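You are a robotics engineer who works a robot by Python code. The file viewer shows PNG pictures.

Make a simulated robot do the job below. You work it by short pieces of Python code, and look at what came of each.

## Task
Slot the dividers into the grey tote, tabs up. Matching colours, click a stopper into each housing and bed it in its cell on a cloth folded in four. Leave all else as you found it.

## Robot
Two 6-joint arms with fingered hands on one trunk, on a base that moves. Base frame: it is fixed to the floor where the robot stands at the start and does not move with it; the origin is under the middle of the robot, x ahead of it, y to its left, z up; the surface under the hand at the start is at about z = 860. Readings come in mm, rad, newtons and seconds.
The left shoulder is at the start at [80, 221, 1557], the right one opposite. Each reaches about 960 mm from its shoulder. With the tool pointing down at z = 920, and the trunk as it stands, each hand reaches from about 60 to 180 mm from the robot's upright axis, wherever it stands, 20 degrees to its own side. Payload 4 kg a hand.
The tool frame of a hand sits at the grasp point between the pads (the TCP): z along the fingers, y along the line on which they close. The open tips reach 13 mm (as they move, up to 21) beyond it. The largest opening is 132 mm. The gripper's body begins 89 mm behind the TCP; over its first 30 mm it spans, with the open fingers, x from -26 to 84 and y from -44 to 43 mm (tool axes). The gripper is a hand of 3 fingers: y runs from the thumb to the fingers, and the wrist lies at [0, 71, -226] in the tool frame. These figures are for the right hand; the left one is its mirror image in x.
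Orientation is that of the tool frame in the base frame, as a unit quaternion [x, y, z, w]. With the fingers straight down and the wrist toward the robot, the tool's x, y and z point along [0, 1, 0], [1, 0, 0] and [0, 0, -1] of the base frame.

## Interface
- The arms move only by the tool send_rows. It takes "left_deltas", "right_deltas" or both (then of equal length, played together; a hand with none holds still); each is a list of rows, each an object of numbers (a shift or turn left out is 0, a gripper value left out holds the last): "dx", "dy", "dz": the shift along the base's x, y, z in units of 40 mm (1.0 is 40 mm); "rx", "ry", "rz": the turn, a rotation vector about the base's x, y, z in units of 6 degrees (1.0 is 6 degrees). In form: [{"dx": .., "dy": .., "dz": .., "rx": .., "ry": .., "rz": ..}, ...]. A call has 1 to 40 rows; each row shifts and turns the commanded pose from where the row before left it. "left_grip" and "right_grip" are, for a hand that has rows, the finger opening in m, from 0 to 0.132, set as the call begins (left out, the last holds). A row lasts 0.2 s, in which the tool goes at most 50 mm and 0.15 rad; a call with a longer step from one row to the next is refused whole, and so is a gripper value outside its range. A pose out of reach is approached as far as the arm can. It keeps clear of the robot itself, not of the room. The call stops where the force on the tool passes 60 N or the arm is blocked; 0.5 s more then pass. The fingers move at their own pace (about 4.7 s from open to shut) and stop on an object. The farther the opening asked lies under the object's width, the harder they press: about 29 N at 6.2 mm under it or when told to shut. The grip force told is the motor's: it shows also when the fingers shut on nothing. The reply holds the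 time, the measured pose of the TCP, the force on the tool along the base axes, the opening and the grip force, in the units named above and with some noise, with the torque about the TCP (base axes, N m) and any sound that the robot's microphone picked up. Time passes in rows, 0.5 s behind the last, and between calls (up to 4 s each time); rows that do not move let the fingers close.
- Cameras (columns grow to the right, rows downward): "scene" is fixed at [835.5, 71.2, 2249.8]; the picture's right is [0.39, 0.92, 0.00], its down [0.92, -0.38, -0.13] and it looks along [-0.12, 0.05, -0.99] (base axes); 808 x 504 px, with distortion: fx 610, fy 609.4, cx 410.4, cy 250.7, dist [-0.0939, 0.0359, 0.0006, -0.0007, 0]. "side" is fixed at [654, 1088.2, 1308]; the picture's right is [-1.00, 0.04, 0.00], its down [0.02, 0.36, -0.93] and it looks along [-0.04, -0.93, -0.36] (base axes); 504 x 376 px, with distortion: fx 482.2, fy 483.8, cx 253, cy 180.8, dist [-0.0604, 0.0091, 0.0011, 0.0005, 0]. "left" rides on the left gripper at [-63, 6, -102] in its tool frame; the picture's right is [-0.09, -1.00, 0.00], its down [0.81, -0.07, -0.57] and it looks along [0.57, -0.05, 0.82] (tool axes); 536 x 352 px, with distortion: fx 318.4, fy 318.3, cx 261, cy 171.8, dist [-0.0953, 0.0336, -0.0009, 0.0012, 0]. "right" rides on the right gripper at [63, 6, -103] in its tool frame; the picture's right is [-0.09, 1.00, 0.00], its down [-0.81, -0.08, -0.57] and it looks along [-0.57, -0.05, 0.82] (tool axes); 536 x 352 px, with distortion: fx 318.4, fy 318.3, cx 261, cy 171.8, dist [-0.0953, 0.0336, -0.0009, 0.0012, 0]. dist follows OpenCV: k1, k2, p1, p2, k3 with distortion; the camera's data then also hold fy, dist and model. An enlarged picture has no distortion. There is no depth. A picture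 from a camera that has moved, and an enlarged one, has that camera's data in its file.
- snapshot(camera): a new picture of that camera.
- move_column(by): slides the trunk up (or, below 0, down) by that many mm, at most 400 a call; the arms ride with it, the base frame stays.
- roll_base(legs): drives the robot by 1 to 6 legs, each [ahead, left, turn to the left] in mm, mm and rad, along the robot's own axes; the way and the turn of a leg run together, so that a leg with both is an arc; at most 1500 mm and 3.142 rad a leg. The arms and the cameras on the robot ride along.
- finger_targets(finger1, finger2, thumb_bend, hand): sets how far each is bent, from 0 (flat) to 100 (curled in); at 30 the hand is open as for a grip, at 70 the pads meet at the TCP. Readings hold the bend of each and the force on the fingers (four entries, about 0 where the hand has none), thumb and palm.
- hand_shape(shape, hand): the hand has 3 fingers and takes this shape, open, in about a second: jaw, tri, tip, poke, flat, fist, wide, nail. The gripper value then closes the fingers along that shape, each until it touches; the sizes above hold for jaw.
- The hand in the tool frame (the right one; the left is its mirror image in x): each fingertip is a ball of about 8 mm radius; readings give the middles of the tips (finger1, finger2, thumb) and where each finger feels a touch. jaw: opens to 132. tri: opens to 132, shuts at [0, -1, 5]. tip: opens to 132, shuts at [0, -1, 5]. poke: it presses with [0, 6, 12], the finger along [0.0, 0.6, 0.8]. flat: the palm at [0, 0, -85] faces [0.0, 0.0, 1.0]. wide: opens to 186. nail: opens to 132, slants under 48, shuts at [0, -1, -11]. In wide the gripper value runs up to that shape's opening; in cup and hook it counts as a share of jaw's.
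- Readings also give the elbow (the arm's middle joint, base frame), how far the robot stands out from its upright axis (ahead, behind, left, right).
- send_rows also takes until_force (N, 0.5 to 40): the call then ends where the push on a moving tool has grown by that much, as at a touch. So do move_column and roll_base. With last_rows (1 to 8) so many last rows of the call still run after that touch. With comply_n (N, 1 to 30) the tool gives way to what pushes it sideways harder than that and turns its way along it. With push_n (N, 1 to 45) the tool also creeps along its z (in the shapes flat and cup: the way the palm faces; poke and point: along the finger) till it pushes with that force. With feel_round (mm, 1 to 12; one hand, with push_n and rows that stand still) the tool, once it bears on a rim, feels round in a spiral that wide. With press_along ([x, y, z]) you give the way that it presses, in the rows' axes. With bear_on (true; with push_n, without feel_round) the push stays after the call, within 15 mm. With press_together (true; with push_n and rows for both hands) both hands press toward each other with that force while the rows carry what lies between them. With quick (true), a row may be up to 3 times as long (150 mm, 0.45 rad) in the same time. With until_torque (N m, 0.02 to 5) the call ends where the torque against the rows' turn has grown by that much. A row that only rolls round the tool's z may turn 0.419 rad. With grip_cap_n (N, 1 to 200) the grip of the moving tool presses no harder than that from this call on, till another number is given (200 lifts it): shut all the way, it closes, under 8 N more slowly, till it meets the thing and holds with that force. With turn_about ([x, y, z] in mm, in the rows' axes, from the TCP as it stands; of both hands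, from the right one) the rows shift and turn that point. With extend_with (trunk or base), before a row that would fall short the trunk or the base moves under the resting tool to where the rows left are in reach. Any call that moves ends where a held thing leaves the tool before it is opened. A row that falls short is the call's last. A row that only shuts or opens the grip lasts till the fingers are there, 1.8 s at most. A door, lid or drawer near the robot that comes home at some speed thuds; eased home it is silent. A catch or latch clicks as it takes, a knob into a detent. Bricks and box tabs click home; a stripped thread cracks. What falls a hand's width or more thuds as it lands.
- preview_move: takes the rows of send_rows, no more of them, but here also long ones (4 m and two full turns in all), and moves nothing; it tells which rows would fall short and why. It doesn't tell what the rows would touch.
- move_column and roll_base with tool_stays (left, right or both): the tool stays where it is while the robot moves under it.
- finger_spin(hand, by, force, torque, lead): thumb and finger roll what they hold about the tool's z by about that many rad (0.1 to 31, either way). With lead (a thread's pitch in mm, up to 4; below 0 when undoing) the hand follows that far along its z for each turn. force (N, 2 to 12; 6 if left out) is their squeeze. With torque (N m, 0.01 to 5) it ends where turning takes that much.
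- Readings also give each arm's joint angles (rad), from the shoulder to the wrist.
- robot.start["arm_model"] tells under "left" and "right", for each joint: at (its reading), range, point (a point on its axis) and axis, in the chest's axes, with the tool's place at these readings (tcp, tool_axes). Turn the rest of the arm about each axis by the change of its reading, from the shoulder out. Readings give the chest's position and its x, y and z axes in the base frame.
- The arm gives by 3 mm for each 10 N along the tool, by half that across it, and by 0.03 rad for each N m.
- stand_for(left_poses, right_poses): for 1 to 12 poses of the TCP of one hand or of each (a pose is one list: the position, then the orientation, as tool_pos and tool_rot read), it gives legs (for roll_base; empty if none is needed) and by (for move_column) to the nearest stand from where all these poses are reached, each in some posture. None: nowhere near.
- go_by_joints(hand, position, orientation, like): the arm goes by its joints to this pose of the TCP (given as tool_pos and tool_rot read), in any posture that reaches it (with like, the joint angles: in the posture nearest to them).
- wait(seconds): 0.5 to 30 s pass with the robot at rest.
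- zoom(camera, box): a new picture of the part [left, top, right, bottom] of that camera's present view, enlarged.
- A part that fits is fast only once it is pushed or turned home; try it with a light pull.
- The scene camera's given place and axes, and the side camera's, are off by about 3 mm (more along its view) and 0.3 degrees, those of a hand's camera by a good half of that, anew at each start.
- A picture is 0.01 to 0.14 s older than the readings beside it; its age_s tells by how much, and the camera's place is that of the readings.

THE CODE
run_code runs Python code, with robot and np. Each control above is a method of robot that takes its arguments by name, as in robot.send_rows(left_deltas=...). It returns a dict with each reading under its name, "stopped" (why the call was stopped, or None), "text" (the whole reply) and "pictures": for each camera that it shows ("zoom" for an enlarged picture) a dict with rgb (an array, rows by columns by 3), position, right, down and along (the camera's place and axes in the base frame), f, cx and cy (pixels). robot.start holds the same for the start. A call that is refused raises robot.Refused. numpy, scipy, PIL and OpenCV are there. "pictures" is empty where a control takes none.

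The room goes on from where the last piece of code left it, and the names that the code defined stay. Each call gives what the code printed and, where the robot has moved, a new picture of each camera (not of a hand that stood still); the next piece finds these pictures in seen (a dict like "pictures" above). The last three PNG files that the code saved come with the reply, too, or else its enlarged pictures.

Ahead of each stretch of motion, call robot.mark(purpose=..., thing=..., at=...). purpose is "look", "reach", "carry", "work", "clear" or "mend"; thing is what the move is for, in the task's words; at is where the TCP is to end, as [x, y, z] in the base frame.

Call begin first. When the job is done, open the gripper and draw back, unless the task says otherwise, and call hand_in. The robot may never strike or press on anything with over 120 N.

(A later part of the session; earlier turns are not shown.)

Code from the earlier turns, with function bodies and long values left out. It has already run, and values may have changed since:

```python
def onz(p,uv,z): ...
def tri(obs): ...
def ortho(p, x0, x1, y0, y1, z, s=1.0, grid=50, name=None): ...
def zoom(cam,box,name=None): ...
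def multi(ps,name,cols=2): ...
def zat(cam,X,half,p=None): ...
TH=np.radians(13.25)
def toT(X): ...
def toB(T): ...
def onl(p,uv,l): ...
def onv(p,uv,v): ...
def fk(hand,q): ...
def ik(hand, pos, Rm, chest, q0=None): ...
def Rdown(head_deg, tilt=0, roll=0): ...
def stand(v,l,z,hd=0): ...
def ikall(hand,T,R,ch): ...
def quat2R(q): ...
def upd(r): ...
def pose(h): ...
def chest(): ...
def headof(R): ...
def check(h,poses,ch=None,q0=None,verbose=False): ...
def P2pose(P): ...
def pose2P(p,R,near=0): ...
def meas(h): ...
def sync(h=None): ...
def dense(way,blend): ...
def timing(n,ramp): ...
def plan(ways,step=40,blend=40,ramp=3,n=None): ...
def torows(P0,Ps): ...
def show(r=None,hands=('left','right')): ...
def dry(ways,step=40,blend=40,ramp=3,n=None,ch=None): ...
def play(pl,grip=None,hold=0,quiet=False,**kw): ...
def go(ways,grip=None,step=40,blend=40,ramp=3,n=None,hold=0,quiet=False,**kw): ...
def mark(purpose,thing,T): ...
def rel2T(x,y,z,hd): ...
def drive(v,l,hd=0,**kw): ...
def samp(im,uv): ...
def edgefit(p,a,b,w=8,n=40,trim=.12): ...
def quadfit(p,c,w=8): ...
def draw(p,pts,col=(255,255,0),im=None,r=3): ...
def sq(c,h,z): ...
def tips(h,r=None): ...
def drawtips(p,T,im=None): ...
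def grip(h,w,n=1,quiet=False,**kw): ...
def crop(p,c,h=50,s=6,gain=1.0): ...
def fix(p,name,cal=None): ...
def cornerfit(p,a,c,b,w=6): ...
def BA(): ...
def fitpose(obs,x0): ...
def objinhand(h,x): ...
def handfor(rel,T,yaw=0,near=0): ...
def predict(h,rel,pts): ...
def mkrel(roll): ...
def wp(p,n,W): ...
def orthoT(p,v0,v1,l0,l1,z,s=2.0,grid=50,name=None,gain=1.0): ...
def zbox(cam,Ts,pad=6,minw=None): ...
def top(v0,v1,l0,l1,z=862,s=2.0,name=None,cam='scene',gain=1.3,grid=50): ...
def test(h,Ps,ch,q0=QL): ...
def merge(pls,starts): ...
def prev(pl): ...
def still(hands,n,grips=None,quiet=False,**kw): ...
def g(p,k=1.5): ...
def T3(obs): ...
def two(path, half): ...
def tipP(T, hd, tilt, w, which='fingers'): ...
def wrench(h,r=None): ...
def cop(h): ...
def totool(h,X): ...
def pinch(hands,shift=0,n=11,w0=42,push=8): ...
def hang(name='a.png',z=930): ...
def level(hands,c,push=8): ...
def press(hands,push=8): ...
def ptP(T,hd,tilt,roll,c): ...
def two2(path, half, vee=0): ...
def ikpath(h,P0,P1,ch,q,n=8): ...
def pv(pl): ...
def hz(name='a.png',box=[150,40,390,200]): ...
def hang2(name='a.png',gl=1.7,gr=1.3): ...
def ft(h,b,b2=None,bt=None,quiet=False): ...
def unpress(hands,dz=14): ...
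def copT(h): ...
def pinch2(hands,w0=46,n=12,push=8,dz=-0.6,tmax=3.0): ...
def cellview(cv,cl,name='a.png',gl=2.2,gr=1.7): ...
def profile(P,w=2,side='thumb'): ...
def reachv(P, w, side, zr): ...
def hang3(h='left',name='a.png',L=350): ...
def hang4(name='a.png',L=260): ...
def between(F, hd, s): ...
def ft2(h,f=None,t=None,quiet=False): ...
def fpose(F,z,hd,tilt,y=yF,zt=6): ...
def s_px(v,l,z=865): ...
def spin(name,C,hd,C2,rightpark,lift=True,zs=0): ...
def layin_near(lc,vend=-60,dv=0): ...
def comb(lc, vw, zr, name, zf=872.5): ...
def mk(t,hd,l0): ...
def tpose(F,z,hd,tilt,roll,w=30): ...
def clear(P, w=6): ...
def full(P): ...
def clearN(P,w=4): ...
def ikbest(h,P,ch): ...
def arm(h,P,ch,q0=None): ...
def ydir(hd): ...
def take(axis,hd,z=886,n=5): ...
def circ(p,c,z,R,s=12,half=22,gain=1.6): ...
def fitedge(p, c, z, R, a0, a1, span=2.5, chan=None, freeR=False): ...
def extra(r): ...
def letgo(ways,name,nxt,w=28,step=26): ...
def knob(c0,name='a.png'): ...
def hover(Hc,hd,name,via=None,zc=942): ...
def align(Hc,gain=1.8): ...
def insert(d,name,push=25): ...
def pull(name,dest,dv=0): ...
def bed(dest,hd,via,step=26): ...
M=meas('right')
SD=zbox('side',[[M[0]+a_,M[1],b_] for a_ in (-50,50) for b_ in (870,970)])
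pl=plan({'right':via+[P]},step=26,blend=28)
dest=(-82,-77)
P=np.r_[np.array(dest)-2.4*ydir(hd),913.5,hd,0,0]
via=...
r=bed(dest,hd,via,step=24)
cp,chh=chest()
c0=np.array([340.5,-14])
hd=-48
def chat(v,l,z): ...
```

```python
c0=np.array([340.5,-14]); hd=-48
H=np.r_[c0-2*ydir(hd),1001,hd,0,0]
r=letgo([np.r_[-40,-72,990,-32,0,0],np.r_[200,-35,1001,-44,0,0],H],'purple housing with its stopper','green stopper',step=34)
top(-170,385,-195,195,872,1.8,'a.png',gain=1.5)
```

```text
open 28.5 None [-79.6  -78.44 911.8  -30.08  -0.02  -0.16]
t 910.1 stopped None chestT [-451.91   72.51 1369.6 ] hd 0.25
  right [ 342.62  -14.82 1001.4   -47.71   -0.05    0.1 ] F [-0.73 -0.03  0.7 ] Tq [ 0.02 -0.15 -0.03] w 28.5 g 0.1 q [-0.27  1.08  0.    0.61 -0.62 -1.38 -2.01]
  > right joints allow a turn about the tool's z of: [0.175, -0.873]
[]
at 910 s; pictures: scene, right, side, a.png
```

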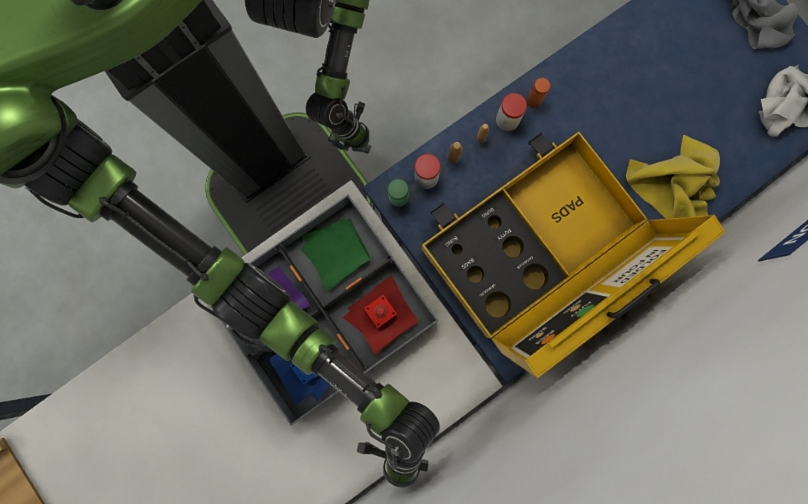

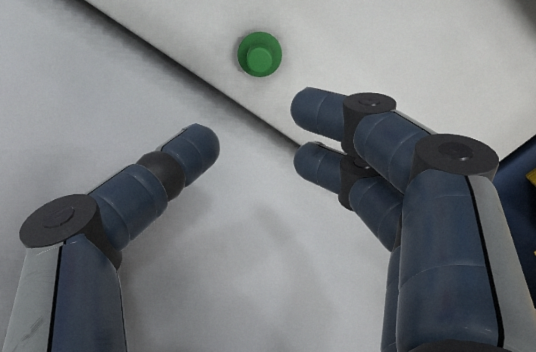

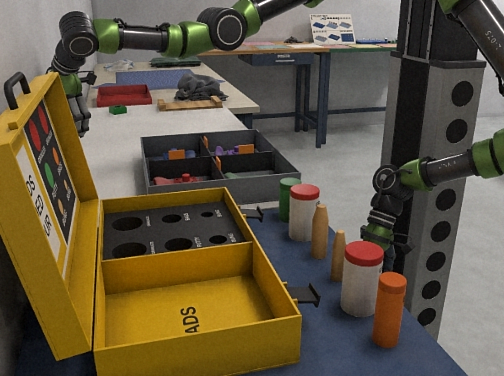

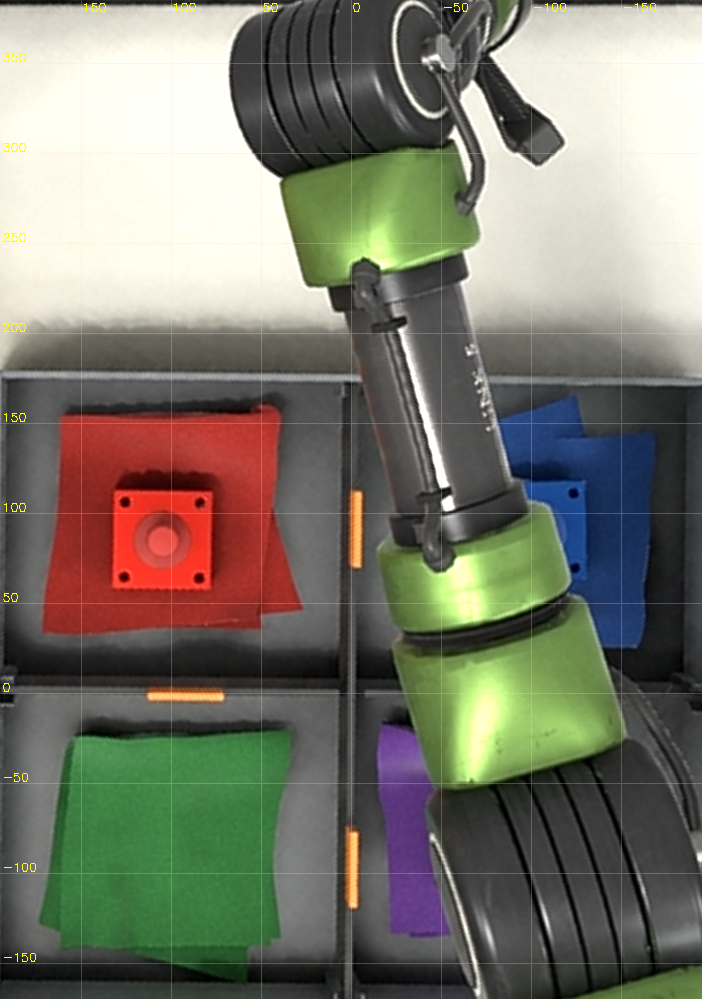

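```python
mark('reach','green stopper',np.r_[H[:2],886])
r=upd(robot.move_column(by=-85)); sync(); show(r); print(extra(r))
kb=knob(c0); print(kb)
```

```text
t 911.9 stopped None chestT [-452.25   72.38 1284.6 ] hd 0.25
  left [-334.96  290.82  588.2    31.91  -10.18   -0.02] F [-0.1   0.44 -0.7 ] Tq [-0.06 -0.03  0.03] w 19.1 g 0.0 q [-0.9  -0.87  0.    1.97 -0.59 -1.1  -1.41]
  right [342.46 -15.09 916.1  -47.71  -0.21   0.15] F [-0.56 -0.18  0.6 ] Tq [ 0.04 -0.11 -0.03] w 28.5 g 0.0 q [-0.27  1.08  0.    0.61 -0.62 -1.37 -2.01]
[]
flange (array([340.34, -14.76]), 0.09)
[340.34 -14.76]
at 912 s; pictures: scene, right, left, side, a.png
```

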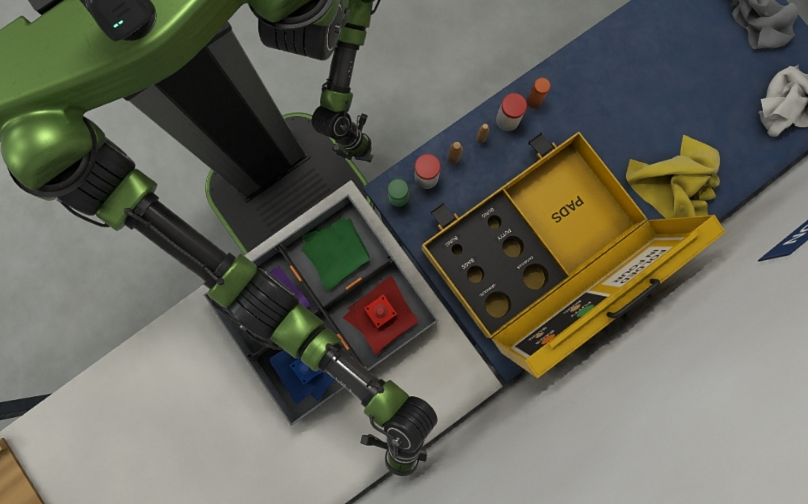

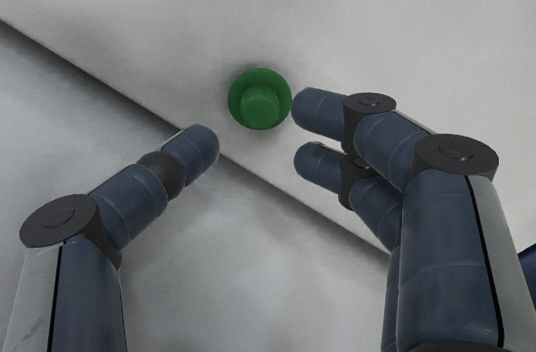

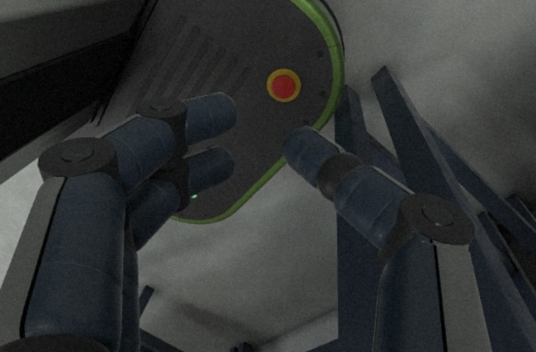

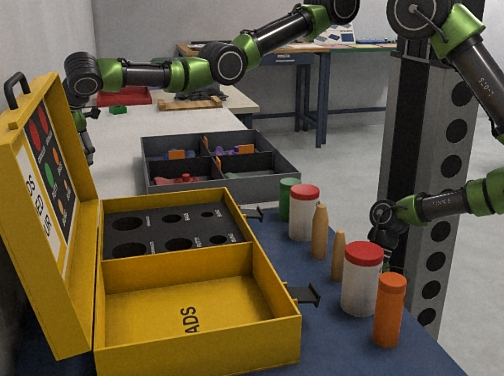

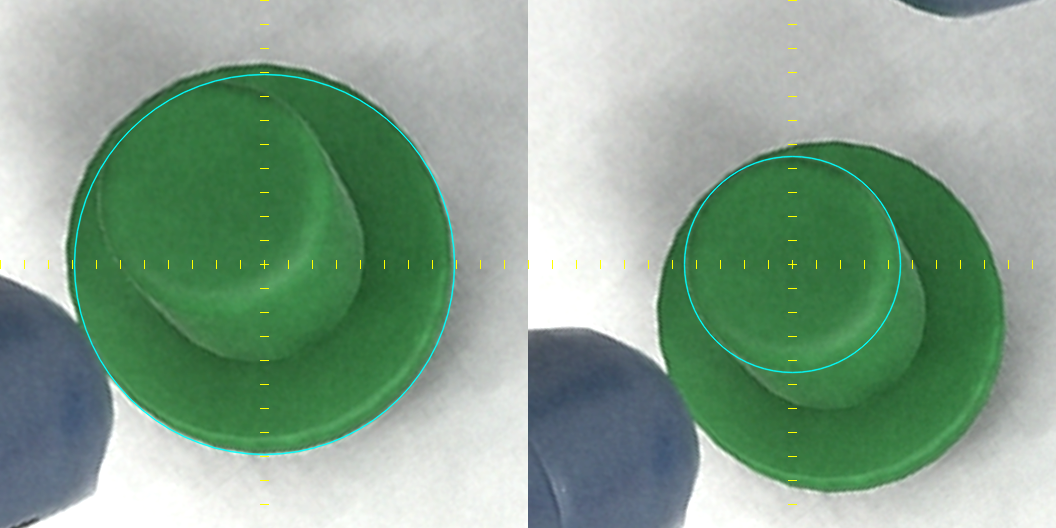

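```python
kb=np.array([340.6,-14.5])
r=take(kb,-48,z=885.2)
print(meas('right'),r['right_width'],r['right_touch'],r['right_fingertips'],extra(r))
zr=zoom('right',[170,50,370,230]); multi([g(zr,1.4)],'a.png')
```

```text
at [341.72 -16.46 885.2  -47.71   0.3    0.16] None [ 0.76 -0.28  0.5 ]
t 915.3 stopped None chestT [-452.13   72.46 1284.5 ] hd 0.25
  right [341.81 -15.66 885.4  -47.71   0.3    0.16] F [-0.31 -0.44  0.6 ] Tq [ 0.07 -0.07  0.01] w 10.1 g 13.4 q [-0.27  1.07  0.    0.53 -0.64 -1.3  -1.96]
  > right joints allow a turn about the tool's z of: [0.0, -0.873]
  tips [[12.2, 10.0, 3.9], [-11.9, 12.0, 5.5], [0.7, -13.0, 3.9]] ff [3.8, 6.7, 0.0, 0.0, 9.3, 0.0]
[341.81 -15.66 885.4  -47.71   0.3    0.16] 10.1 [[6.6, 8.5, 5.4], [-6.0, 9.1, 6.7], [-0.7, -11.1, 10.4]] [[12.2, 10.0, 3.9], [-11.9, 12.0, 5.5], [0.7, -13.0, 3.9]] []
at 915 s; pictures: scene, right, side, a.png
```

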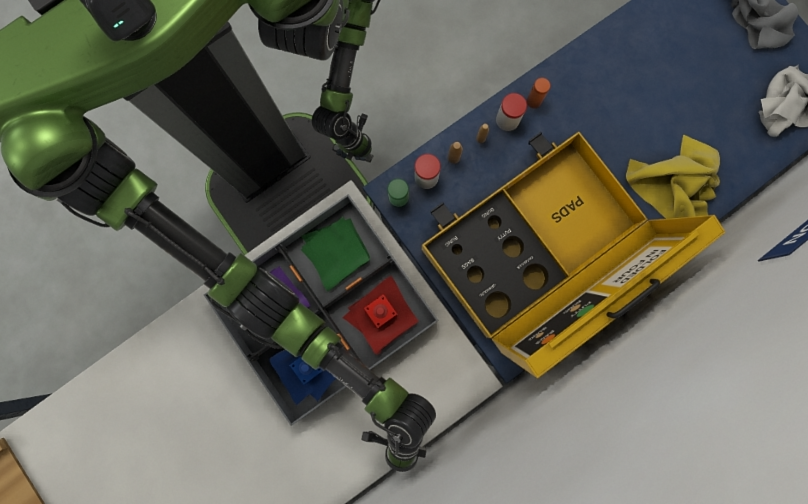

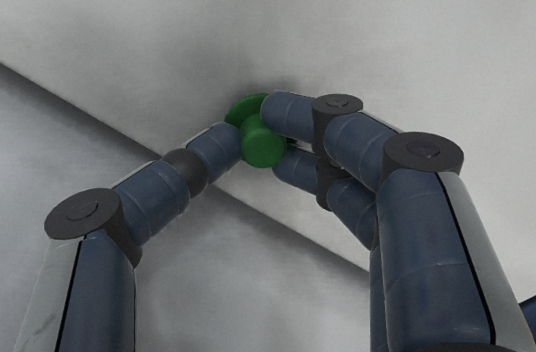

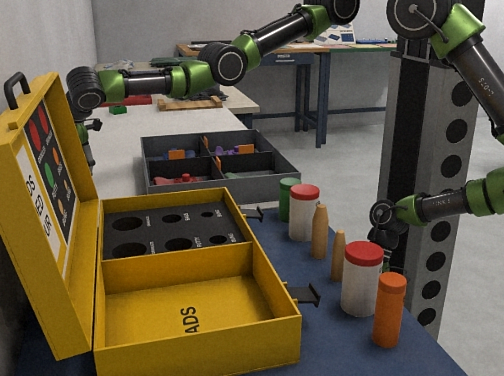

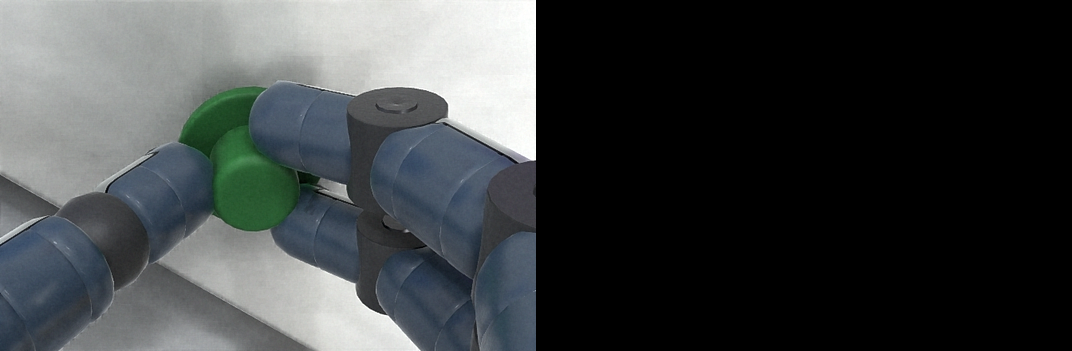

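```python
cp,chh=chest()
print('housing')
for zc in (1285,1370):
  for hd in (-60,-45,-30,-15,0,15):
    o=[]
    for z in (900,965):
        q,err,mg,pts=arm('right',np.r_[234,-795,z,hd,0,0],chat(-452,-580,zc)); o.append((round(err,1),round(mg,2)))
    print(zc,hd,o)
print('cell')
for cl in (-50,0,72,130):
  for zc in (1370,1420):
    for hd in (-30,-15,0,15,30,45):
        o=[]
        for z in (908,995):
            q,err,mg,pts=arm('right',np.r_[-80,101,z,hd,0,0],chat(-452,cl,zc)); o.append((round(err,1),round(mg,2),int(pts[3][2])))
        if max(x[0] for x in o)<1 and min(x[1] for x in o)>0.15: print(cl,zc,hd,o)
SD=zbox('side',[[234+a_,-795,b_] for a_ in (-60,60) for b_ in (850,900)])
multi([g(SD,1.2)],'a.png')
```

```text
housing
1285 -60 [(np.float64(0.0), np.float64(0.32)), (np.float64(0.0), np.float64(0.21))]
1285 -45 [(np.float64(0.0), np.float64(0.43)), (np.float64(0.0), np.float64(0.31))]
1285 -30 [(np.float64(0.0), np.float64(0.38)), (np.float64(0.0), np.float64(0.32))]
1285 -15 [(np.float64(0.0), np.float64(0.13)), (np.float64(0.0), np.float64(0.1))]
1285 0 [(np.float64(24.6), np.float64(0.0)), (np.float64(26.8), np.float64(0.0))]
1285 15 [(np.float64(73.7), np.float64(0.0)), (np.float64(73.9), np.float64(0.0))]
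1370 -60 [(np.float64(0.0), np.float64(0.49)), (np.float64(0.0), np.float64(0.36))]
1370 -45 [(np.float64(0.0), np.float64(0.61)), (np.float64(0.0), np.float64(0.47))]
1370 -30 [(np.float64(0.0), np.float64(0.46)), (np.float64(0.0), np.float64(0.39))]
1370 -15 [(np.float64(0.0), np.float64(0.17)), (np.float64(0.0), np.float64(0.14))]
1370 0 [(np.float64(20.9), np.float64(0.0)), (np.float64(23.8), np.float64(0.0))]
1370 15 [(np.float64(70.2), np.float64(0.0)), (np.float64(73.2), np.float64(0.0))]
cell
-50 1370 0 [(np.float64(0.0), np.float64(0.38), 1011), (np.float64(0.0), np.float64(0.18), 1025)]
-50 1370 15 [(np.float64(0.0), np.float64(0.5), 1007), (np.float64(0.0), np.float64(0.28), 1020)]
-50 1370 30 [(np.float64(0.0), np.float64(0.25), 1004), (np.float64(0.0), np.float64(0.18), 1017)]
-50 1420 -15 [(np.float64(0.0), np.float64(0.35), 1061), (np.float64(0.0), np.float64(0.17), 1071)]
-50 1420 0 [(np.float64(0.0), np.float64(0.5), 1056), (np.float64(0.0), np.float64(0.3), 1065)]
-50 1420 15 [(np.float64(0.0), np.float64(0.56), 1053), (np.float64(0.0), np.float64(0.4), 1061)]
-50 1420 30 [(np.float64(0.0), np.float64(0.29), 1051), (np.float64(0.0), np.float64(0.22), 1058)]
0 1370 0 [(np.float64(0.0), np.float64(0.39), 1001), (np.float64(0.0), np.float64(0.17), 1012)]
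0 1370 15 [(np.float64(0.0), np.float64(0.43), 998), (np.float64(0.0), np.float64(0.26), 1009)]
0 1420 -15 [(np.float64(0.0), np.float64(0.36), 1051), (np.float64(0.0), np.float64(0.17), 1058)]
0 1420 0 [(np.float64(0.0), np.float64(0.51), 1048), (np.float64(0.0), np.float64(0.29), 1054)]
0 1420 15 [(np.float64(0.0), np.float64(0.49), 1046), (np.float64(0.0), np.float64(0.39), 1051)]
72 1370 0 [(np.float64(0.0), np.float64(0.42), 993), (np.float64(0.0), np.float64(0.18), 1000)]
72 1370 15 [(np.float64(0.0), np.float64(0.32), 993), (np.float64(0.0), np.float64(0.23), 998)]
72 1420 -15 [(np.float64(0.0), np.float64(0.41), 1043), (np.float64(0.0), np.float64(0.2), 1047)]
72 1420 0 [(np.float64(0.0), np.float64(0.53), 1043), (np.float64(0.0), np.float64(0.32), 1045)]
72 1420 15 [(np.float64(0.0), np.float64(0.37), 1043), (np.float64(0.0), np.float64(0.28), 1044)]
130 1370 0 [(np.float64(0.0), np.float64(0.32), 993), (np.float64(0.0), np.float64(0.17), 995)]
130 1420 -15 [(np.float64(0.0), np.float64(0.46), 1043), (np.float64(0.0), np.float64(0.24), 1043)]
130 1420 0 [(np.float64(0.0), np.float64(0.43), 1044), (np.float64(0.0), np.float64(0.25), 1043)]
130 1420 15 [(np.float64(0.0), np.float64(0.24), 1046), (np.float64(0.0), np.float64(0.17), 1043)]
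at 915 s; pictures: a.png
```

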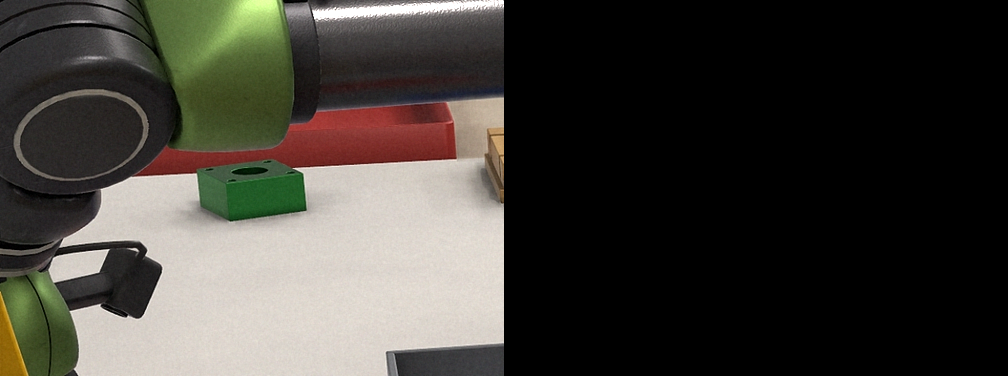

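```python
mark('carry','green stopper',[234,-795,903])
r=upd(robot.move_column(by=80)); sync(); show(r,['right']); print(extra(r),r['right_touch'],r['right_width'])
if not r['stopped'] and r['right_width']>7:
    pl=plan({'right':[np.r_[290,-55,966,-52,0,0],np.r_[236,-140,966,-57,0,0]]},step=30,blend=40)
    ok,t=pv(pl); print(t)
    if ok:
        r=play(pl); print(extra(r),r['right_touch'],r['right_width'])
print(r['text'])
```

```text
t 916.8 stopped None chestT [-451.91   72.51 1364.9 ] hd 0.25
  right [341.94 -16.41 964.4  -47.71   0.3    0.16] F [ 0.22 -0.36 -0.7 ] Tq [ 0.02  0.01 -0.01] w 10.1 g 25.2 q [-0.27  1.07  0.    0.52 -0.64 -1.3  -1.95]
[] [[6.6, 6.1, 6.0], [-7.8, 8.1, 6.4], [-1.8, -11.9, 11.4]] 10.1
every row is in reach
right fingertips at the last pose, as now bent (base frame): [[956.0, -179.0, 963.0], [971.0, -160.0, 962.0], [980.0, -186.0, 964.0]]
t 919.3 stopped None chestT [-452.42   72.11 1365.  ] hd 0.25
  right [ 235.39 -140.39  967.3   -57.2    -0.04    0.11] F [0.46 0.2  0.4 ] Tq [-0.03  0.05 -0.04] w 10.1 g 24.7 q [-0.11  0.62  0.    1.4  -0.62 -1.65 -2.19]
  > right joints allow a turn about the tool's z of: [0.698, -0.873]
[] [[6.5, 6.3, 5.7], [-8.2, 7.9, 6.5], [-1.1, -12.0, 10.8]] 10.1
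t: 919.3
left_tool_pos: [317.2, 111.2, 668.1]
left_tool_rot: [0.921, -0.38, -0.034, 0.083]
left_contact_force: [-0.5, -0.2, -1.2]
left_ft_torque: [0.04, -0.11, 0.01]
left_width: 19.1
left_grip_force: 0.1
left_shape: jaw
left_bend: [65.0, 65.0, 64.0]
left_finger forces: [0.0, 0.0, 0.0, 0.0, 0.0, 0.0]
left_fingertips: [[-12.0, 16.6, 4.9], [11.7, 17.0, 6.0], [0.6, -17.8, 3.7]]
left_joint angles: [-0.892, -0.873, 0.0, 1.962, -0.588, -1.096, -1.419]
left_elbow: [69.0, 264.0, 1095.0]
right_tool_pos: [970.8, -177.7, 967.3]
right_tool_rot: [-0.391, 0.92, 0.0, -0.001]
right_contact_force: [0.4, 0.3, 0.4]
right_ft_torque: [-0.04, 0.04, -0.04]
right_width: 10.1
right_grip_force: 24.7
right_shape: jaw
right_bend: [70.0, 68.0, 67.0]
right_finger forces: [9.6, 15.6, 0.0, 0.0, 21.3, 0.0]
right_fingertips: [[11.9, 8.9, 4.6], [-12.1, 12.4, 4.0], [-0.3, -12.6, 2.9]]
right_touch: [[6.5, 6.3, 5.7], [-8.2, 7.9, 6.5], [-1.1, -12.0, 10.8]]
right_joint angles: [-0.113, 0.618, 0.0, 1.396, -0.618, -1.646, -2.192]
right_elbow: [613.0, -241.0, 1081.0]
right joints allow a turn about the tool's z of: [0.698, -0.873]
trunk travel left (down, up): [-617.0, 223.0]
robot x, y, heading: [252.7, -129.3, 0.235]
stands out: [730.0, 290.0, 510.0, 300.0]
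chest position: [252.6, -128.5, 1365.0]
chest axes: [[0.9724, 0.2334, -0.0016], [-0.2334, 0.9724, -0.0007], [0.0014, 0.0011, 1.0]]
at 919 s; pictures: scene, right, left, side
```

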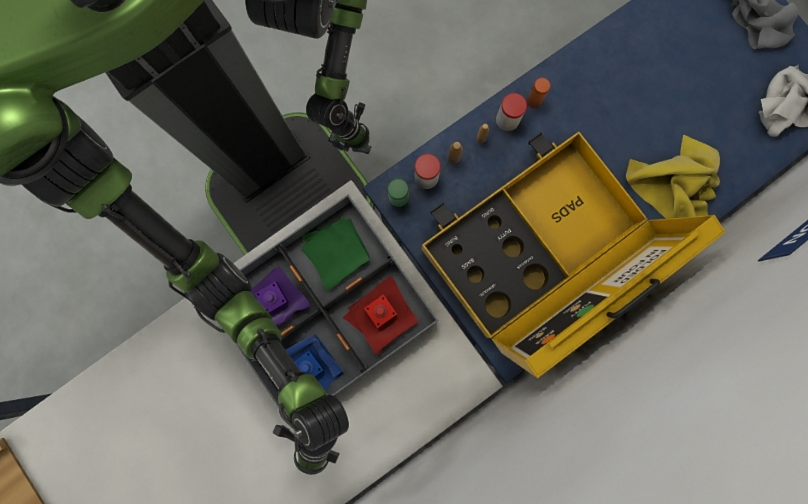

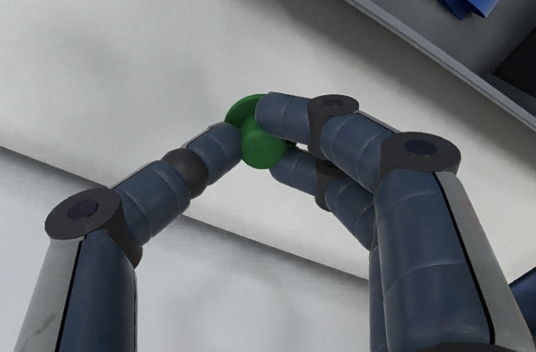

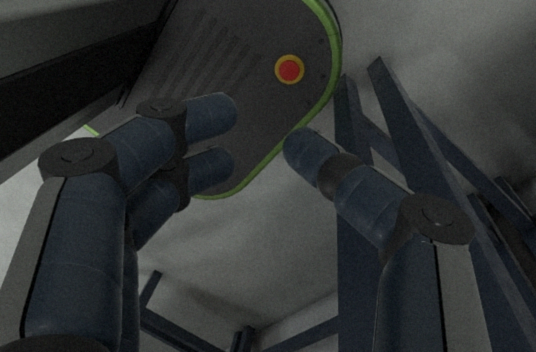

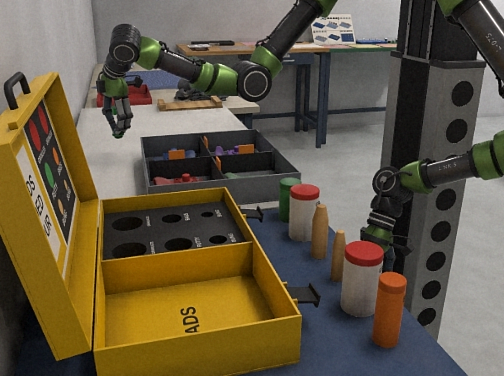

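```python
r=drive(-452,-572); print(extra(r),r['right_touch'],r['right_width'])
M=meas('right'); print(M)
p=robot.snapshot(camera='right')['pictures']['right']
orthoT(p,150,320,-880,-710,886.5,4,10,'a.png',1.2)
```

```text
t 923.0 stopped None chestT [-451.99 -560.01 1365.  ] hd -0.01
  left [-333.57 -342.87  667.6    31.75  -10.29    0.04] F [-0.7  -0.35 -0.7 ] Tq [ 0.08 -0.13  0.01] w 19.1 g 0.0 q [-0.9  -0.87  0.    1.96 -0.59 -1.1  -1.41]
  right [ 234.72 -775.44  967.2   -57.45    0.12    0.3 ] F [ 0.12  0.07 -0.3 ] Tq [-0.   -0.02 -0.04] w 10.1 g 25.5 q [-0.12  0.62  0.    1.4  -0.62 -1.65 -2.19]
[] [[6.9, 5.8, 6.4], [-8.1, 8.1, 6.7], [-1.3, -12.2, 11.2]] 10.1
[ 234.72 -775.44  967.2   -57.45    0.12    0.3 ]
at 923 s; pictures: scene, right, left, side, a.png
```

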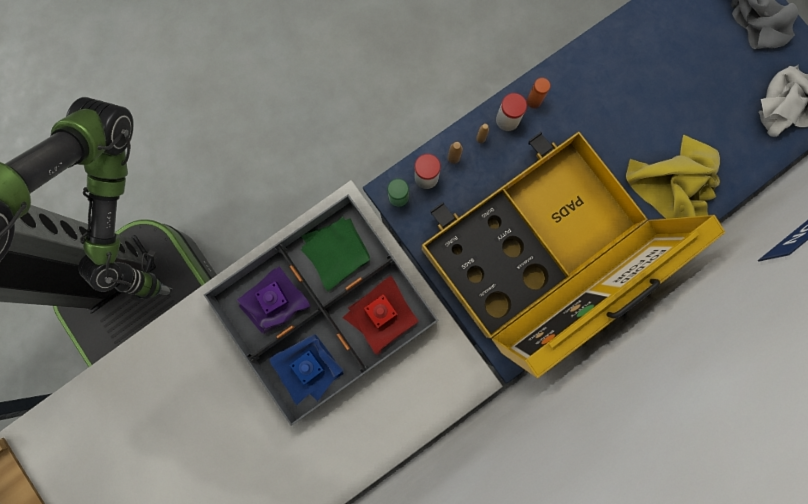

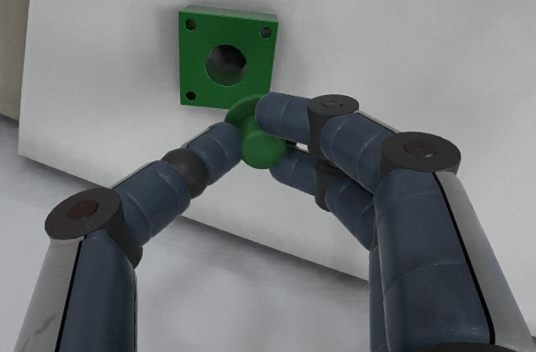

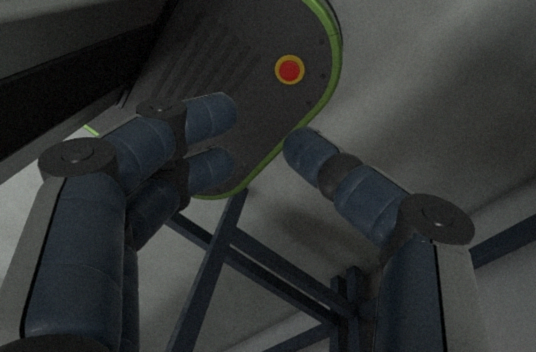

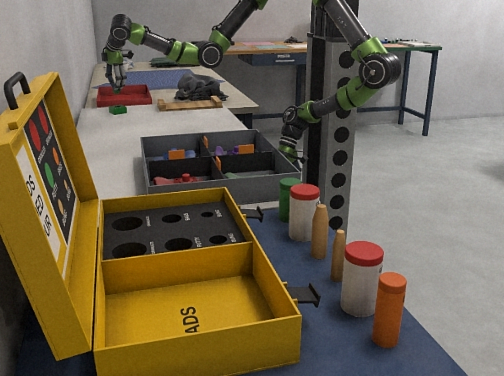

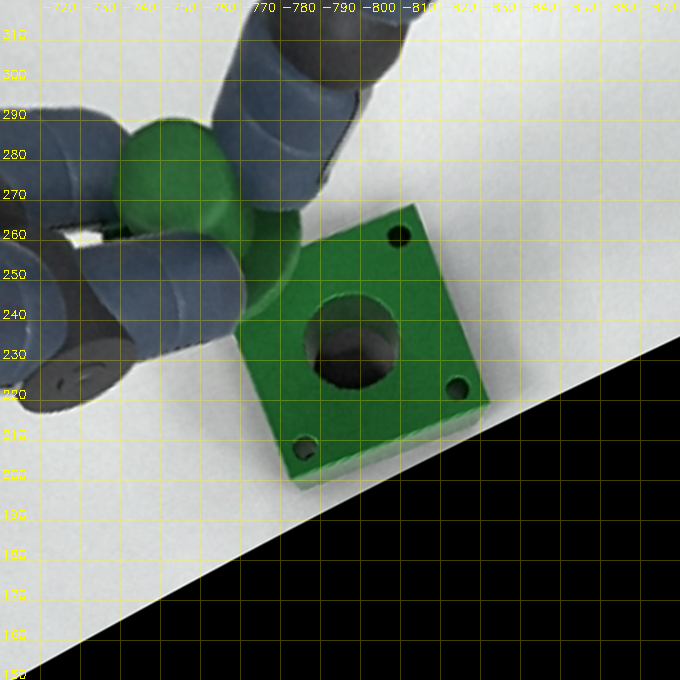

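```python
zr=zbox('right',[[235+a,-798+b,886.5] for a in (-22,22) for b in (-22,22)])
h=fitedge(zr,np.array([234.8,-798.]),886.5,12,-30,200,span=2.0); print(h)
Hc=h[0] if np.linalg.norm(h[0]-[234.8,-798])<2 else np.array([234.8,-798.])
hd=-57
P=np.r_[Hc-2.0*ydir(hd),926,hd,0,0]
mark('carry','green stopper',np.r_[P[:2],903])
pl=plan({'right':[P+[0,0,12,0,0,0],P]},step=16,blend=12)
ok,t=pv(pl); print(t)
if ok:
    r=play(pl,hold=1); print(extra(r),r['right_fingertips'],r['right_touch'])
    hh,kk,ff=align(Hc)
```

```text
(array([ 235.51, -796.6 ]), 0.35)
every row is in reach
right fingertips at the last pose, as now bent (base frame): [[1109.0, -821.0, 922.0], [1123.0, -801.0, 922.0], [1133.0, -827.0, 923.0]]
t 925.2 stopped None chestT [-451.99 -561.76 1365.  ] hd -0.01
  right [ 237.15 -799.13  925.9   -56.84   -0.21   -0.09] F [-0.05 -0.19  0.6 ] Tq [ 0.04 -0.05 -0.02] w 10.1 g 25.3 q [-0.07  0.58  0.    1.33 -0.59 -1.54 -2.17]
  > right joints allow a turn about the tool's z of: [0.873, -0.698]
[] [[11.9, 8.9, 4.6], [-11.9, 11.8, 4.8], [-0.3, -12.6, 2.9]] [[6.2, 6.3, 5.8], [-7.5, 8.9, 7.3], [-1.1, -11.6, 10.6]]
tcp [ 237.15 -799.13  925.9   -56.84   -0.21   -0.09] hole (array([ 235.99, -796.38]), 0.09) knob (array([ 235.79, -797.23]), 0.11) flange (array([ 235.61, -797.48]), 0.02)
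at 925 s; pictures: scene, right, side, a.png
```

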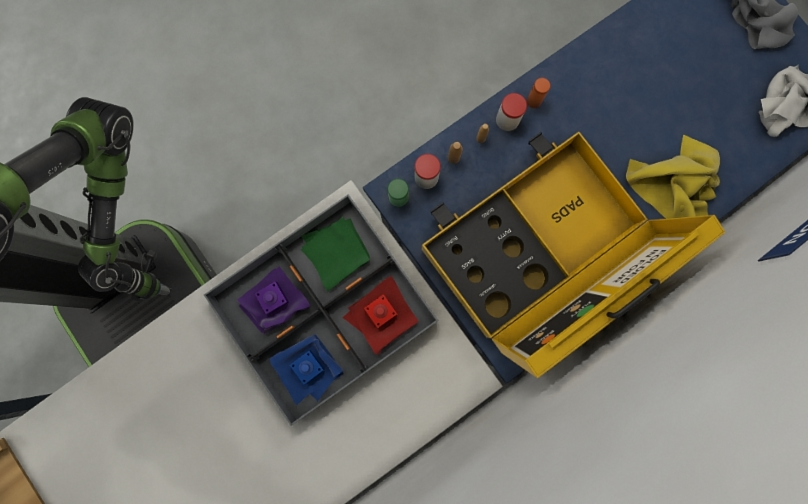

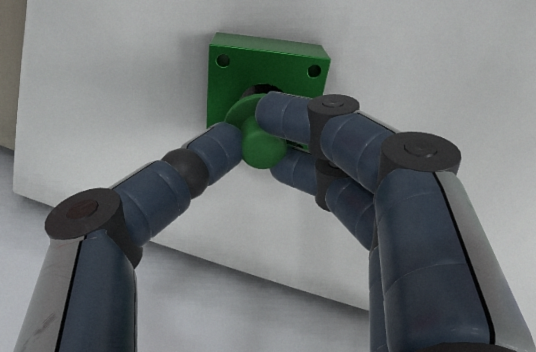

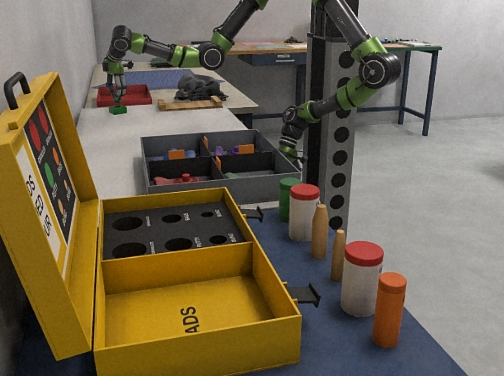

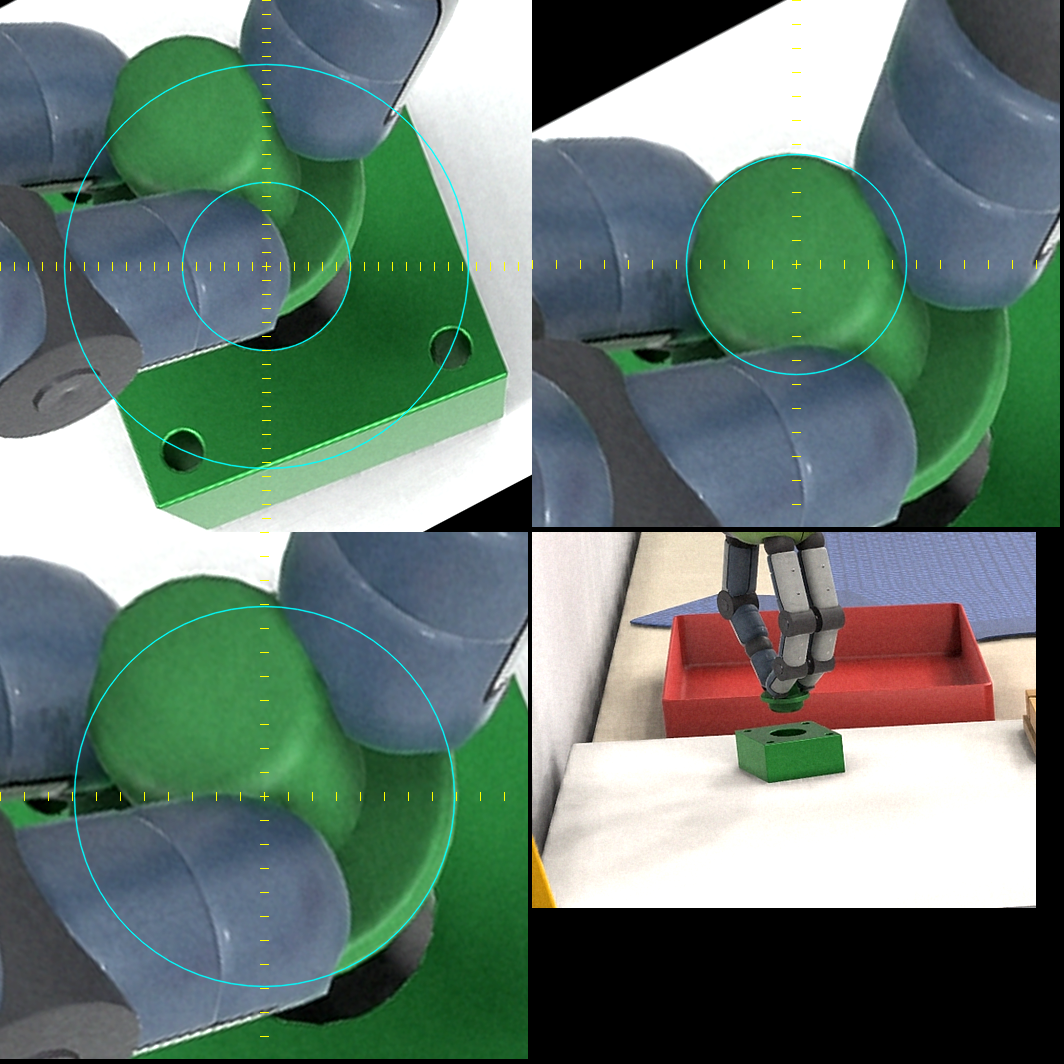

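```python
d=hh-(kk+ff)/2; print(d)
r=insert(d,'green stopper')
print(r['right_width'],r['right_touch'],r['right_fingertips'])
M=meas('right')
SD=zbox('side',[[M[0]+a_,M[1],b_] for a_ in (-45,45) for b_ in (860,930)])
multi([g(SD,1.5),g(zoom('right',[170,40,370,220]),1.6)],'a.png')
```

```text
[0.29 0.98]
in [ 237.91 -797.66  904.2   -56.84   -0.21   -0.09] None [-0.39  0.09  1.7 ] []
t 928.5 stopped None chestT [-456.1  -560.48 1365.2 ] hd -0.00
  right [ 237.44 -797.04  902.1   -56.84    0.06   -0.72] F [-4.25  0.28 23.6 ] Tq [ 0.13 -0.   -0.01] w 10.9 g 24.9 q [-0.07  0.57  0.    1.28 -0.59 -1.47 -2.13]
  > right joints allow a turn about the tool's z of: [1.222, -0.698]
  > heard: snap
['heard: snap']
10.9 [[7.7, 5.2, 7.5], [-7.9, 8.9, 10.0], [-0.6, -12.6, 10.9]] [[12.8, 8.4, 2.5], [-11.8, 11.2, 4.0], [-0.3, -12.6, 2.9]]
at 929 s; pictures: scene, right, side, a.png
```

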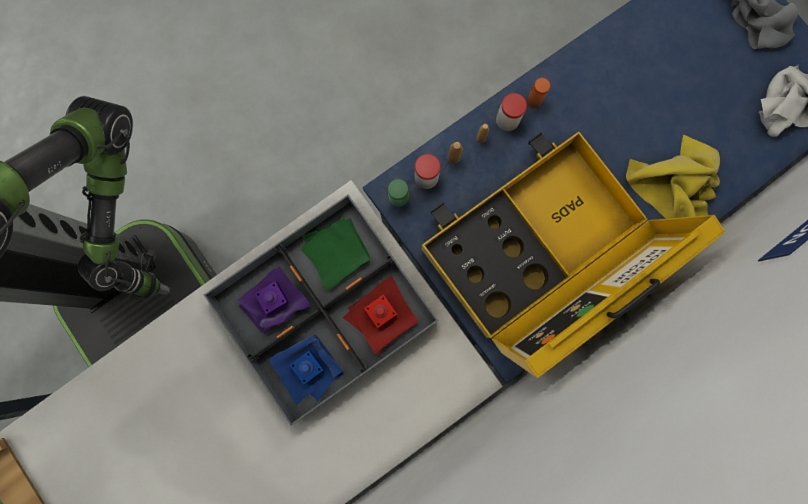

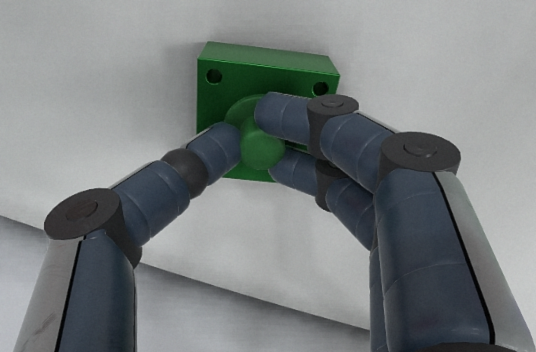

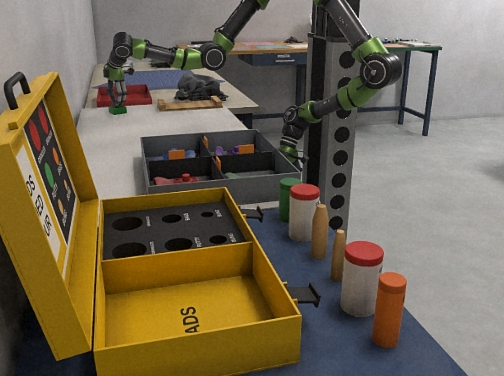

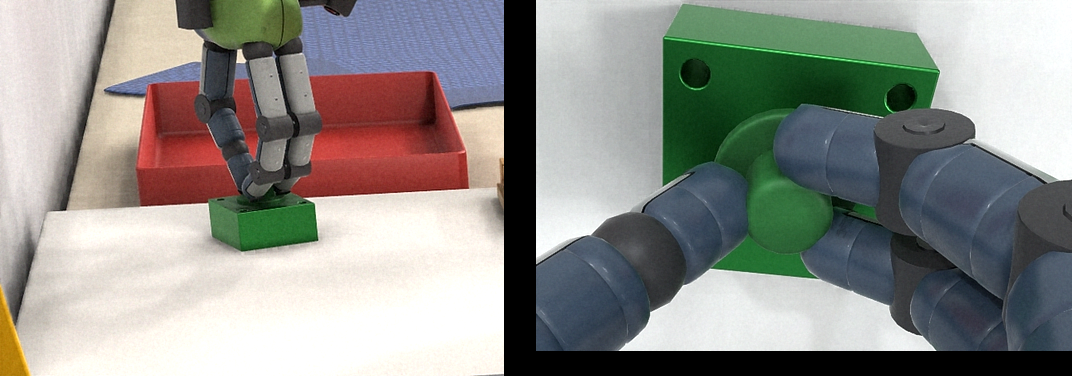

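```python
mark('carry','green housing with its stopper',[-82,101,909])
r=upd(robot.move_column(by=48)); sync(); show(r,['right']); print(extra(r),r['right_width'],r['right_touch'],r['right_fingertips'])
M=meas('right')
SD=zbox('side',[[M[0]+a_,M[1],b_] for a_ in (-45,45) for b_ in (860,970)])
multi([g(SD,1.5),g(zoom('right',[170,40,370,220]),1.6)],'a.png')
```

```text
t 929.9 stopped None chestT [-451.21 -561.94 1412.8 ] hd -0.01
  right [ 237.84 -797.96  935.9   -56.84   -0.21   -0.09] F [-0.07  0.12 -1.7 ] Tq [-0.04 -0.04 -0.03] w 10.1 g 24.9 q [-0.07  0.56  0.    1.26 -0.6  -1.46 -2.11]
[] 10.1 [[6.3, 6.3, 6.6], [-8.0, 7.9, 6.6], [-1.8, -11.8, 10.3]] [[12.0, 8.1, 4.0], [-11.8, 11.2, 4.0], [-0.3, -12.6, 2.9]]
at 930 s; pictures: scene, right, left, side, a.png
```

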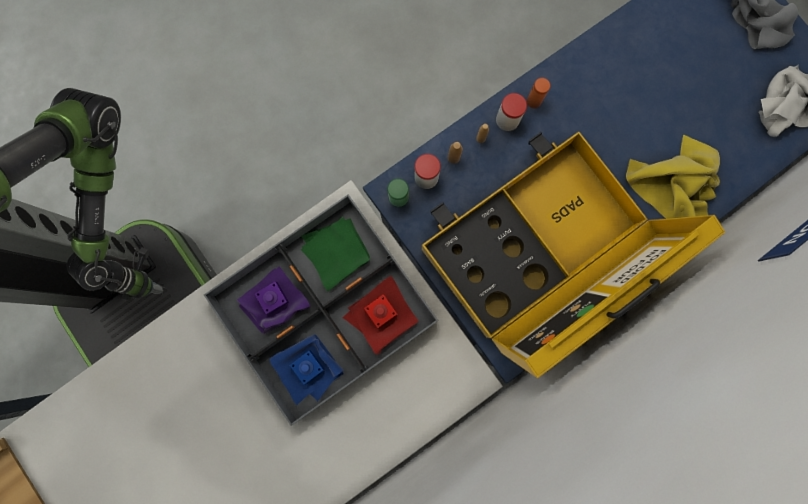

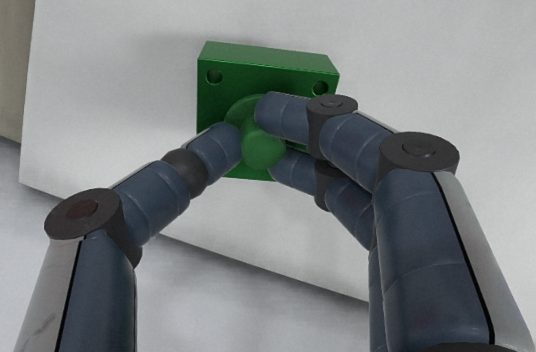

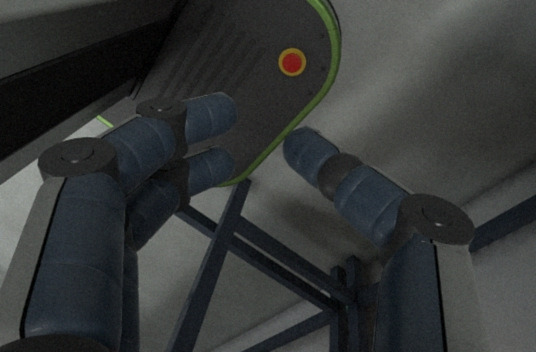

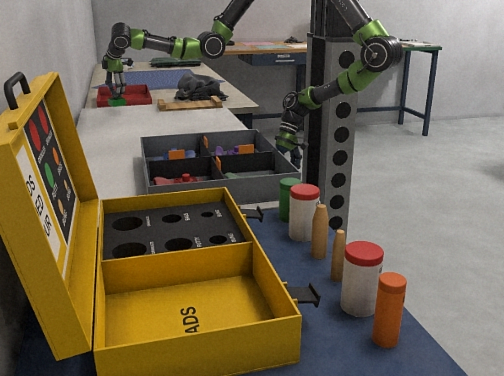

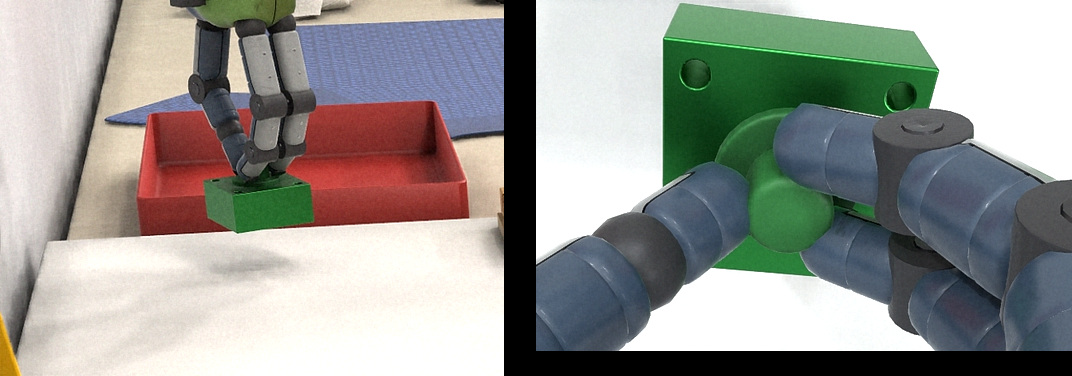

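```python
r=drive(-452,-25); print(extra(r),r['right_touch'],r['right_width'])
M=meas('right'); print(M)
dest=(-82,101); hd=11
P=np.r_[np.array(dest)-2.4*ydir(hd),913.5,hd,0,0]
via=[np.r_[M[0]-2,M[1]+12,975,-55,0,0],np.r_[195,M[1]+62,996,-47,0,0],np.r_[50,-40,998,-15,0,0],np.r_[-62,80,994,8,0,0],np.r_[P[:2],955,hd,0,0]]
pl=plan({'right':via+[P]},step=26,blend=28)
print(np.round(pl['right'][:,:4]).tolist()); print(prev(pl))
ch=chest()
for Pk in pl['right'][::3]:
    q,err,mg,pts=arm('right',Pk,ch); print(np.round(Pk[:4]),round(mg,2),np.round(pts[3:]).tolist())
top(-170,175,-195,195,872,2.4,'a.png',gain=1.5)
```

```text
t 933.7 stopped None chestT [-450.61  -20.57 1412.9 ] hd -0.49
  left [-330.53  196.18  715.7    31.25  -10.34   -0.02] F [-0.39  0.09 -1.2 ] Tq [ 0.02 -0.1   0.02] w 19.1 g 0.1 q [-0.91 -0.87  0.    1.96 -0.59 -1.1  -1.41]
  right [ 236.49 -262.7   936.2   -57.35   -0.11   -0.04] F [ 0.39 -0.09 -1.2 ] Tq [ 0.01  0.05 -0.05] w 10.1 g 25.1 q [-0.07  0.56  0.    1.26 -0.6  -1.46 -2.11]
[] [[6.9, 6.0, 5.9], [-8.2, 7.7, 6.3], [-1.0, -11.9, 10.4]] 10.1
[ 236.49 -262.7   936.2   -57.35   -0.11   -0.04]
[[236.0, -261.0, 942.0, -57.0], [236.0, -257.0, 954.0, -56.0], [233.0, -250.0, 970.0, -55.0], [221.0, -234.0, 982.0, -52.0], [207.0, -215.0, 990.0, -49.0], [191.0, -197.0, 995.0, -46.0], [175.0, -178.0, 996.0, -43.0], [158.0, -159.0, 997.0, -39.0], [141.0, -141.0, 997.0, -35.0], [124.0, -122.0, 997.0, -31.0], [107.0, -104.0, 997.0, -28.0], [90.0, -85.0, 997.0, -24.0], [74.0, -66.0, 998.0, -20.0], [57.0, -48.0, 998.0, -17.0], [40.0, -29.0, 998.0, -13.0], [23.0, -11.0, 997.0, -9.0], [6.0, 8.0, 996.0, -6.0], [-12.0, 26.0, 996.0, -2.0], [-29.0, 44.0, 995.0, 1.0], [-46.0, 63.0, 995.0, 5.0], [-61.0, 80.0, 990.0, 8.0], [-72.0, 92.0, 972.0, 10.0], [-79.0, 100.0, 951.0, 11.0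], [-80.0, 101.0, 932.0, 11.0], [-80.0, 101.0, 920.0, 11.0], [-80.0, 101.0, 913.0, 11.0]]
right rows 26 ik err 0.0 margin 0.35 [-0.98  0.09  0.    1.87 -0.47 -1.44 -2.43]
every row is in reach
True
[ 236. -261.  942.  -57.] 0.55 [[-142.0, -226.0, 1119.0], [-27.0, -218.0, 1110.0], [198.0, -202.0, 1168.0], [222.0, -240.0, 1114.0]]
[ 221. -234.  982.  -52.] 0.45 [[-150.0, -217.0, 1113.0], [-36.0, -203.0, 1120.0], [178.0, -178.0, 1208.0], [206.0, -214.0, 1154.0]]
[ 175. -178.  996.  -43.] 0.39 [[-188.0, -200.0, 1090.0], [-76.0, -175.0, 1110.0], [122.0, -130.0, 1222.0], [156.0, -161.0, 1168.0]]
[ 124. -122.  997.  -31.] 0.37 [[-227.0, -190.0, 1072.0], [-121.0, -152.0, 1098.0], [64.0, -85.0, 1223.0], [102.0, -109.0, 1169.0]]
[ 74. -66. 998. -20.] 0.35 [[-261.0, -183.0, 1060.0], [-162.0, -131.0, 1091.0], [7.0, -42.0, 1223.0], [50.0, -57.0, 1170.0]]
[ 23. -11. 997.  -9.] 0.35 [[-288.0, -177.0, 1053.0], [-198.0, -111.0, 1086.0], [-47.0, 1.0, 1223.0], [-3.0, -7.0, 1169.0]]
[-29.  44. 995.   1.] 0.35 [[-307.0, -172.0, 1050.0], [-230.0, -92.0, 1084.0], [-99.0, 43.0, 1221.0], [-54.0, 44.0, 1167.0]]
[-72.  92. 972.  10.] 0.42 [[-323.0, -170.0, 1047.0], [-257.0, -79.0, 1074.0], [-141.0, 80.0, 1198.0], [-97.0, 88.0, 1144.0]]
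[-80. 101. 920.  11.] 0.55 [[-335.0, -183.0, 1044.0], [-270.0, -88.0, 1052.0], [-149.0, 88.0, 1145.0], [-105.0, 97.0, 1092.0]]
at 934 s; pictures: scene, right, left, side, a.png
```

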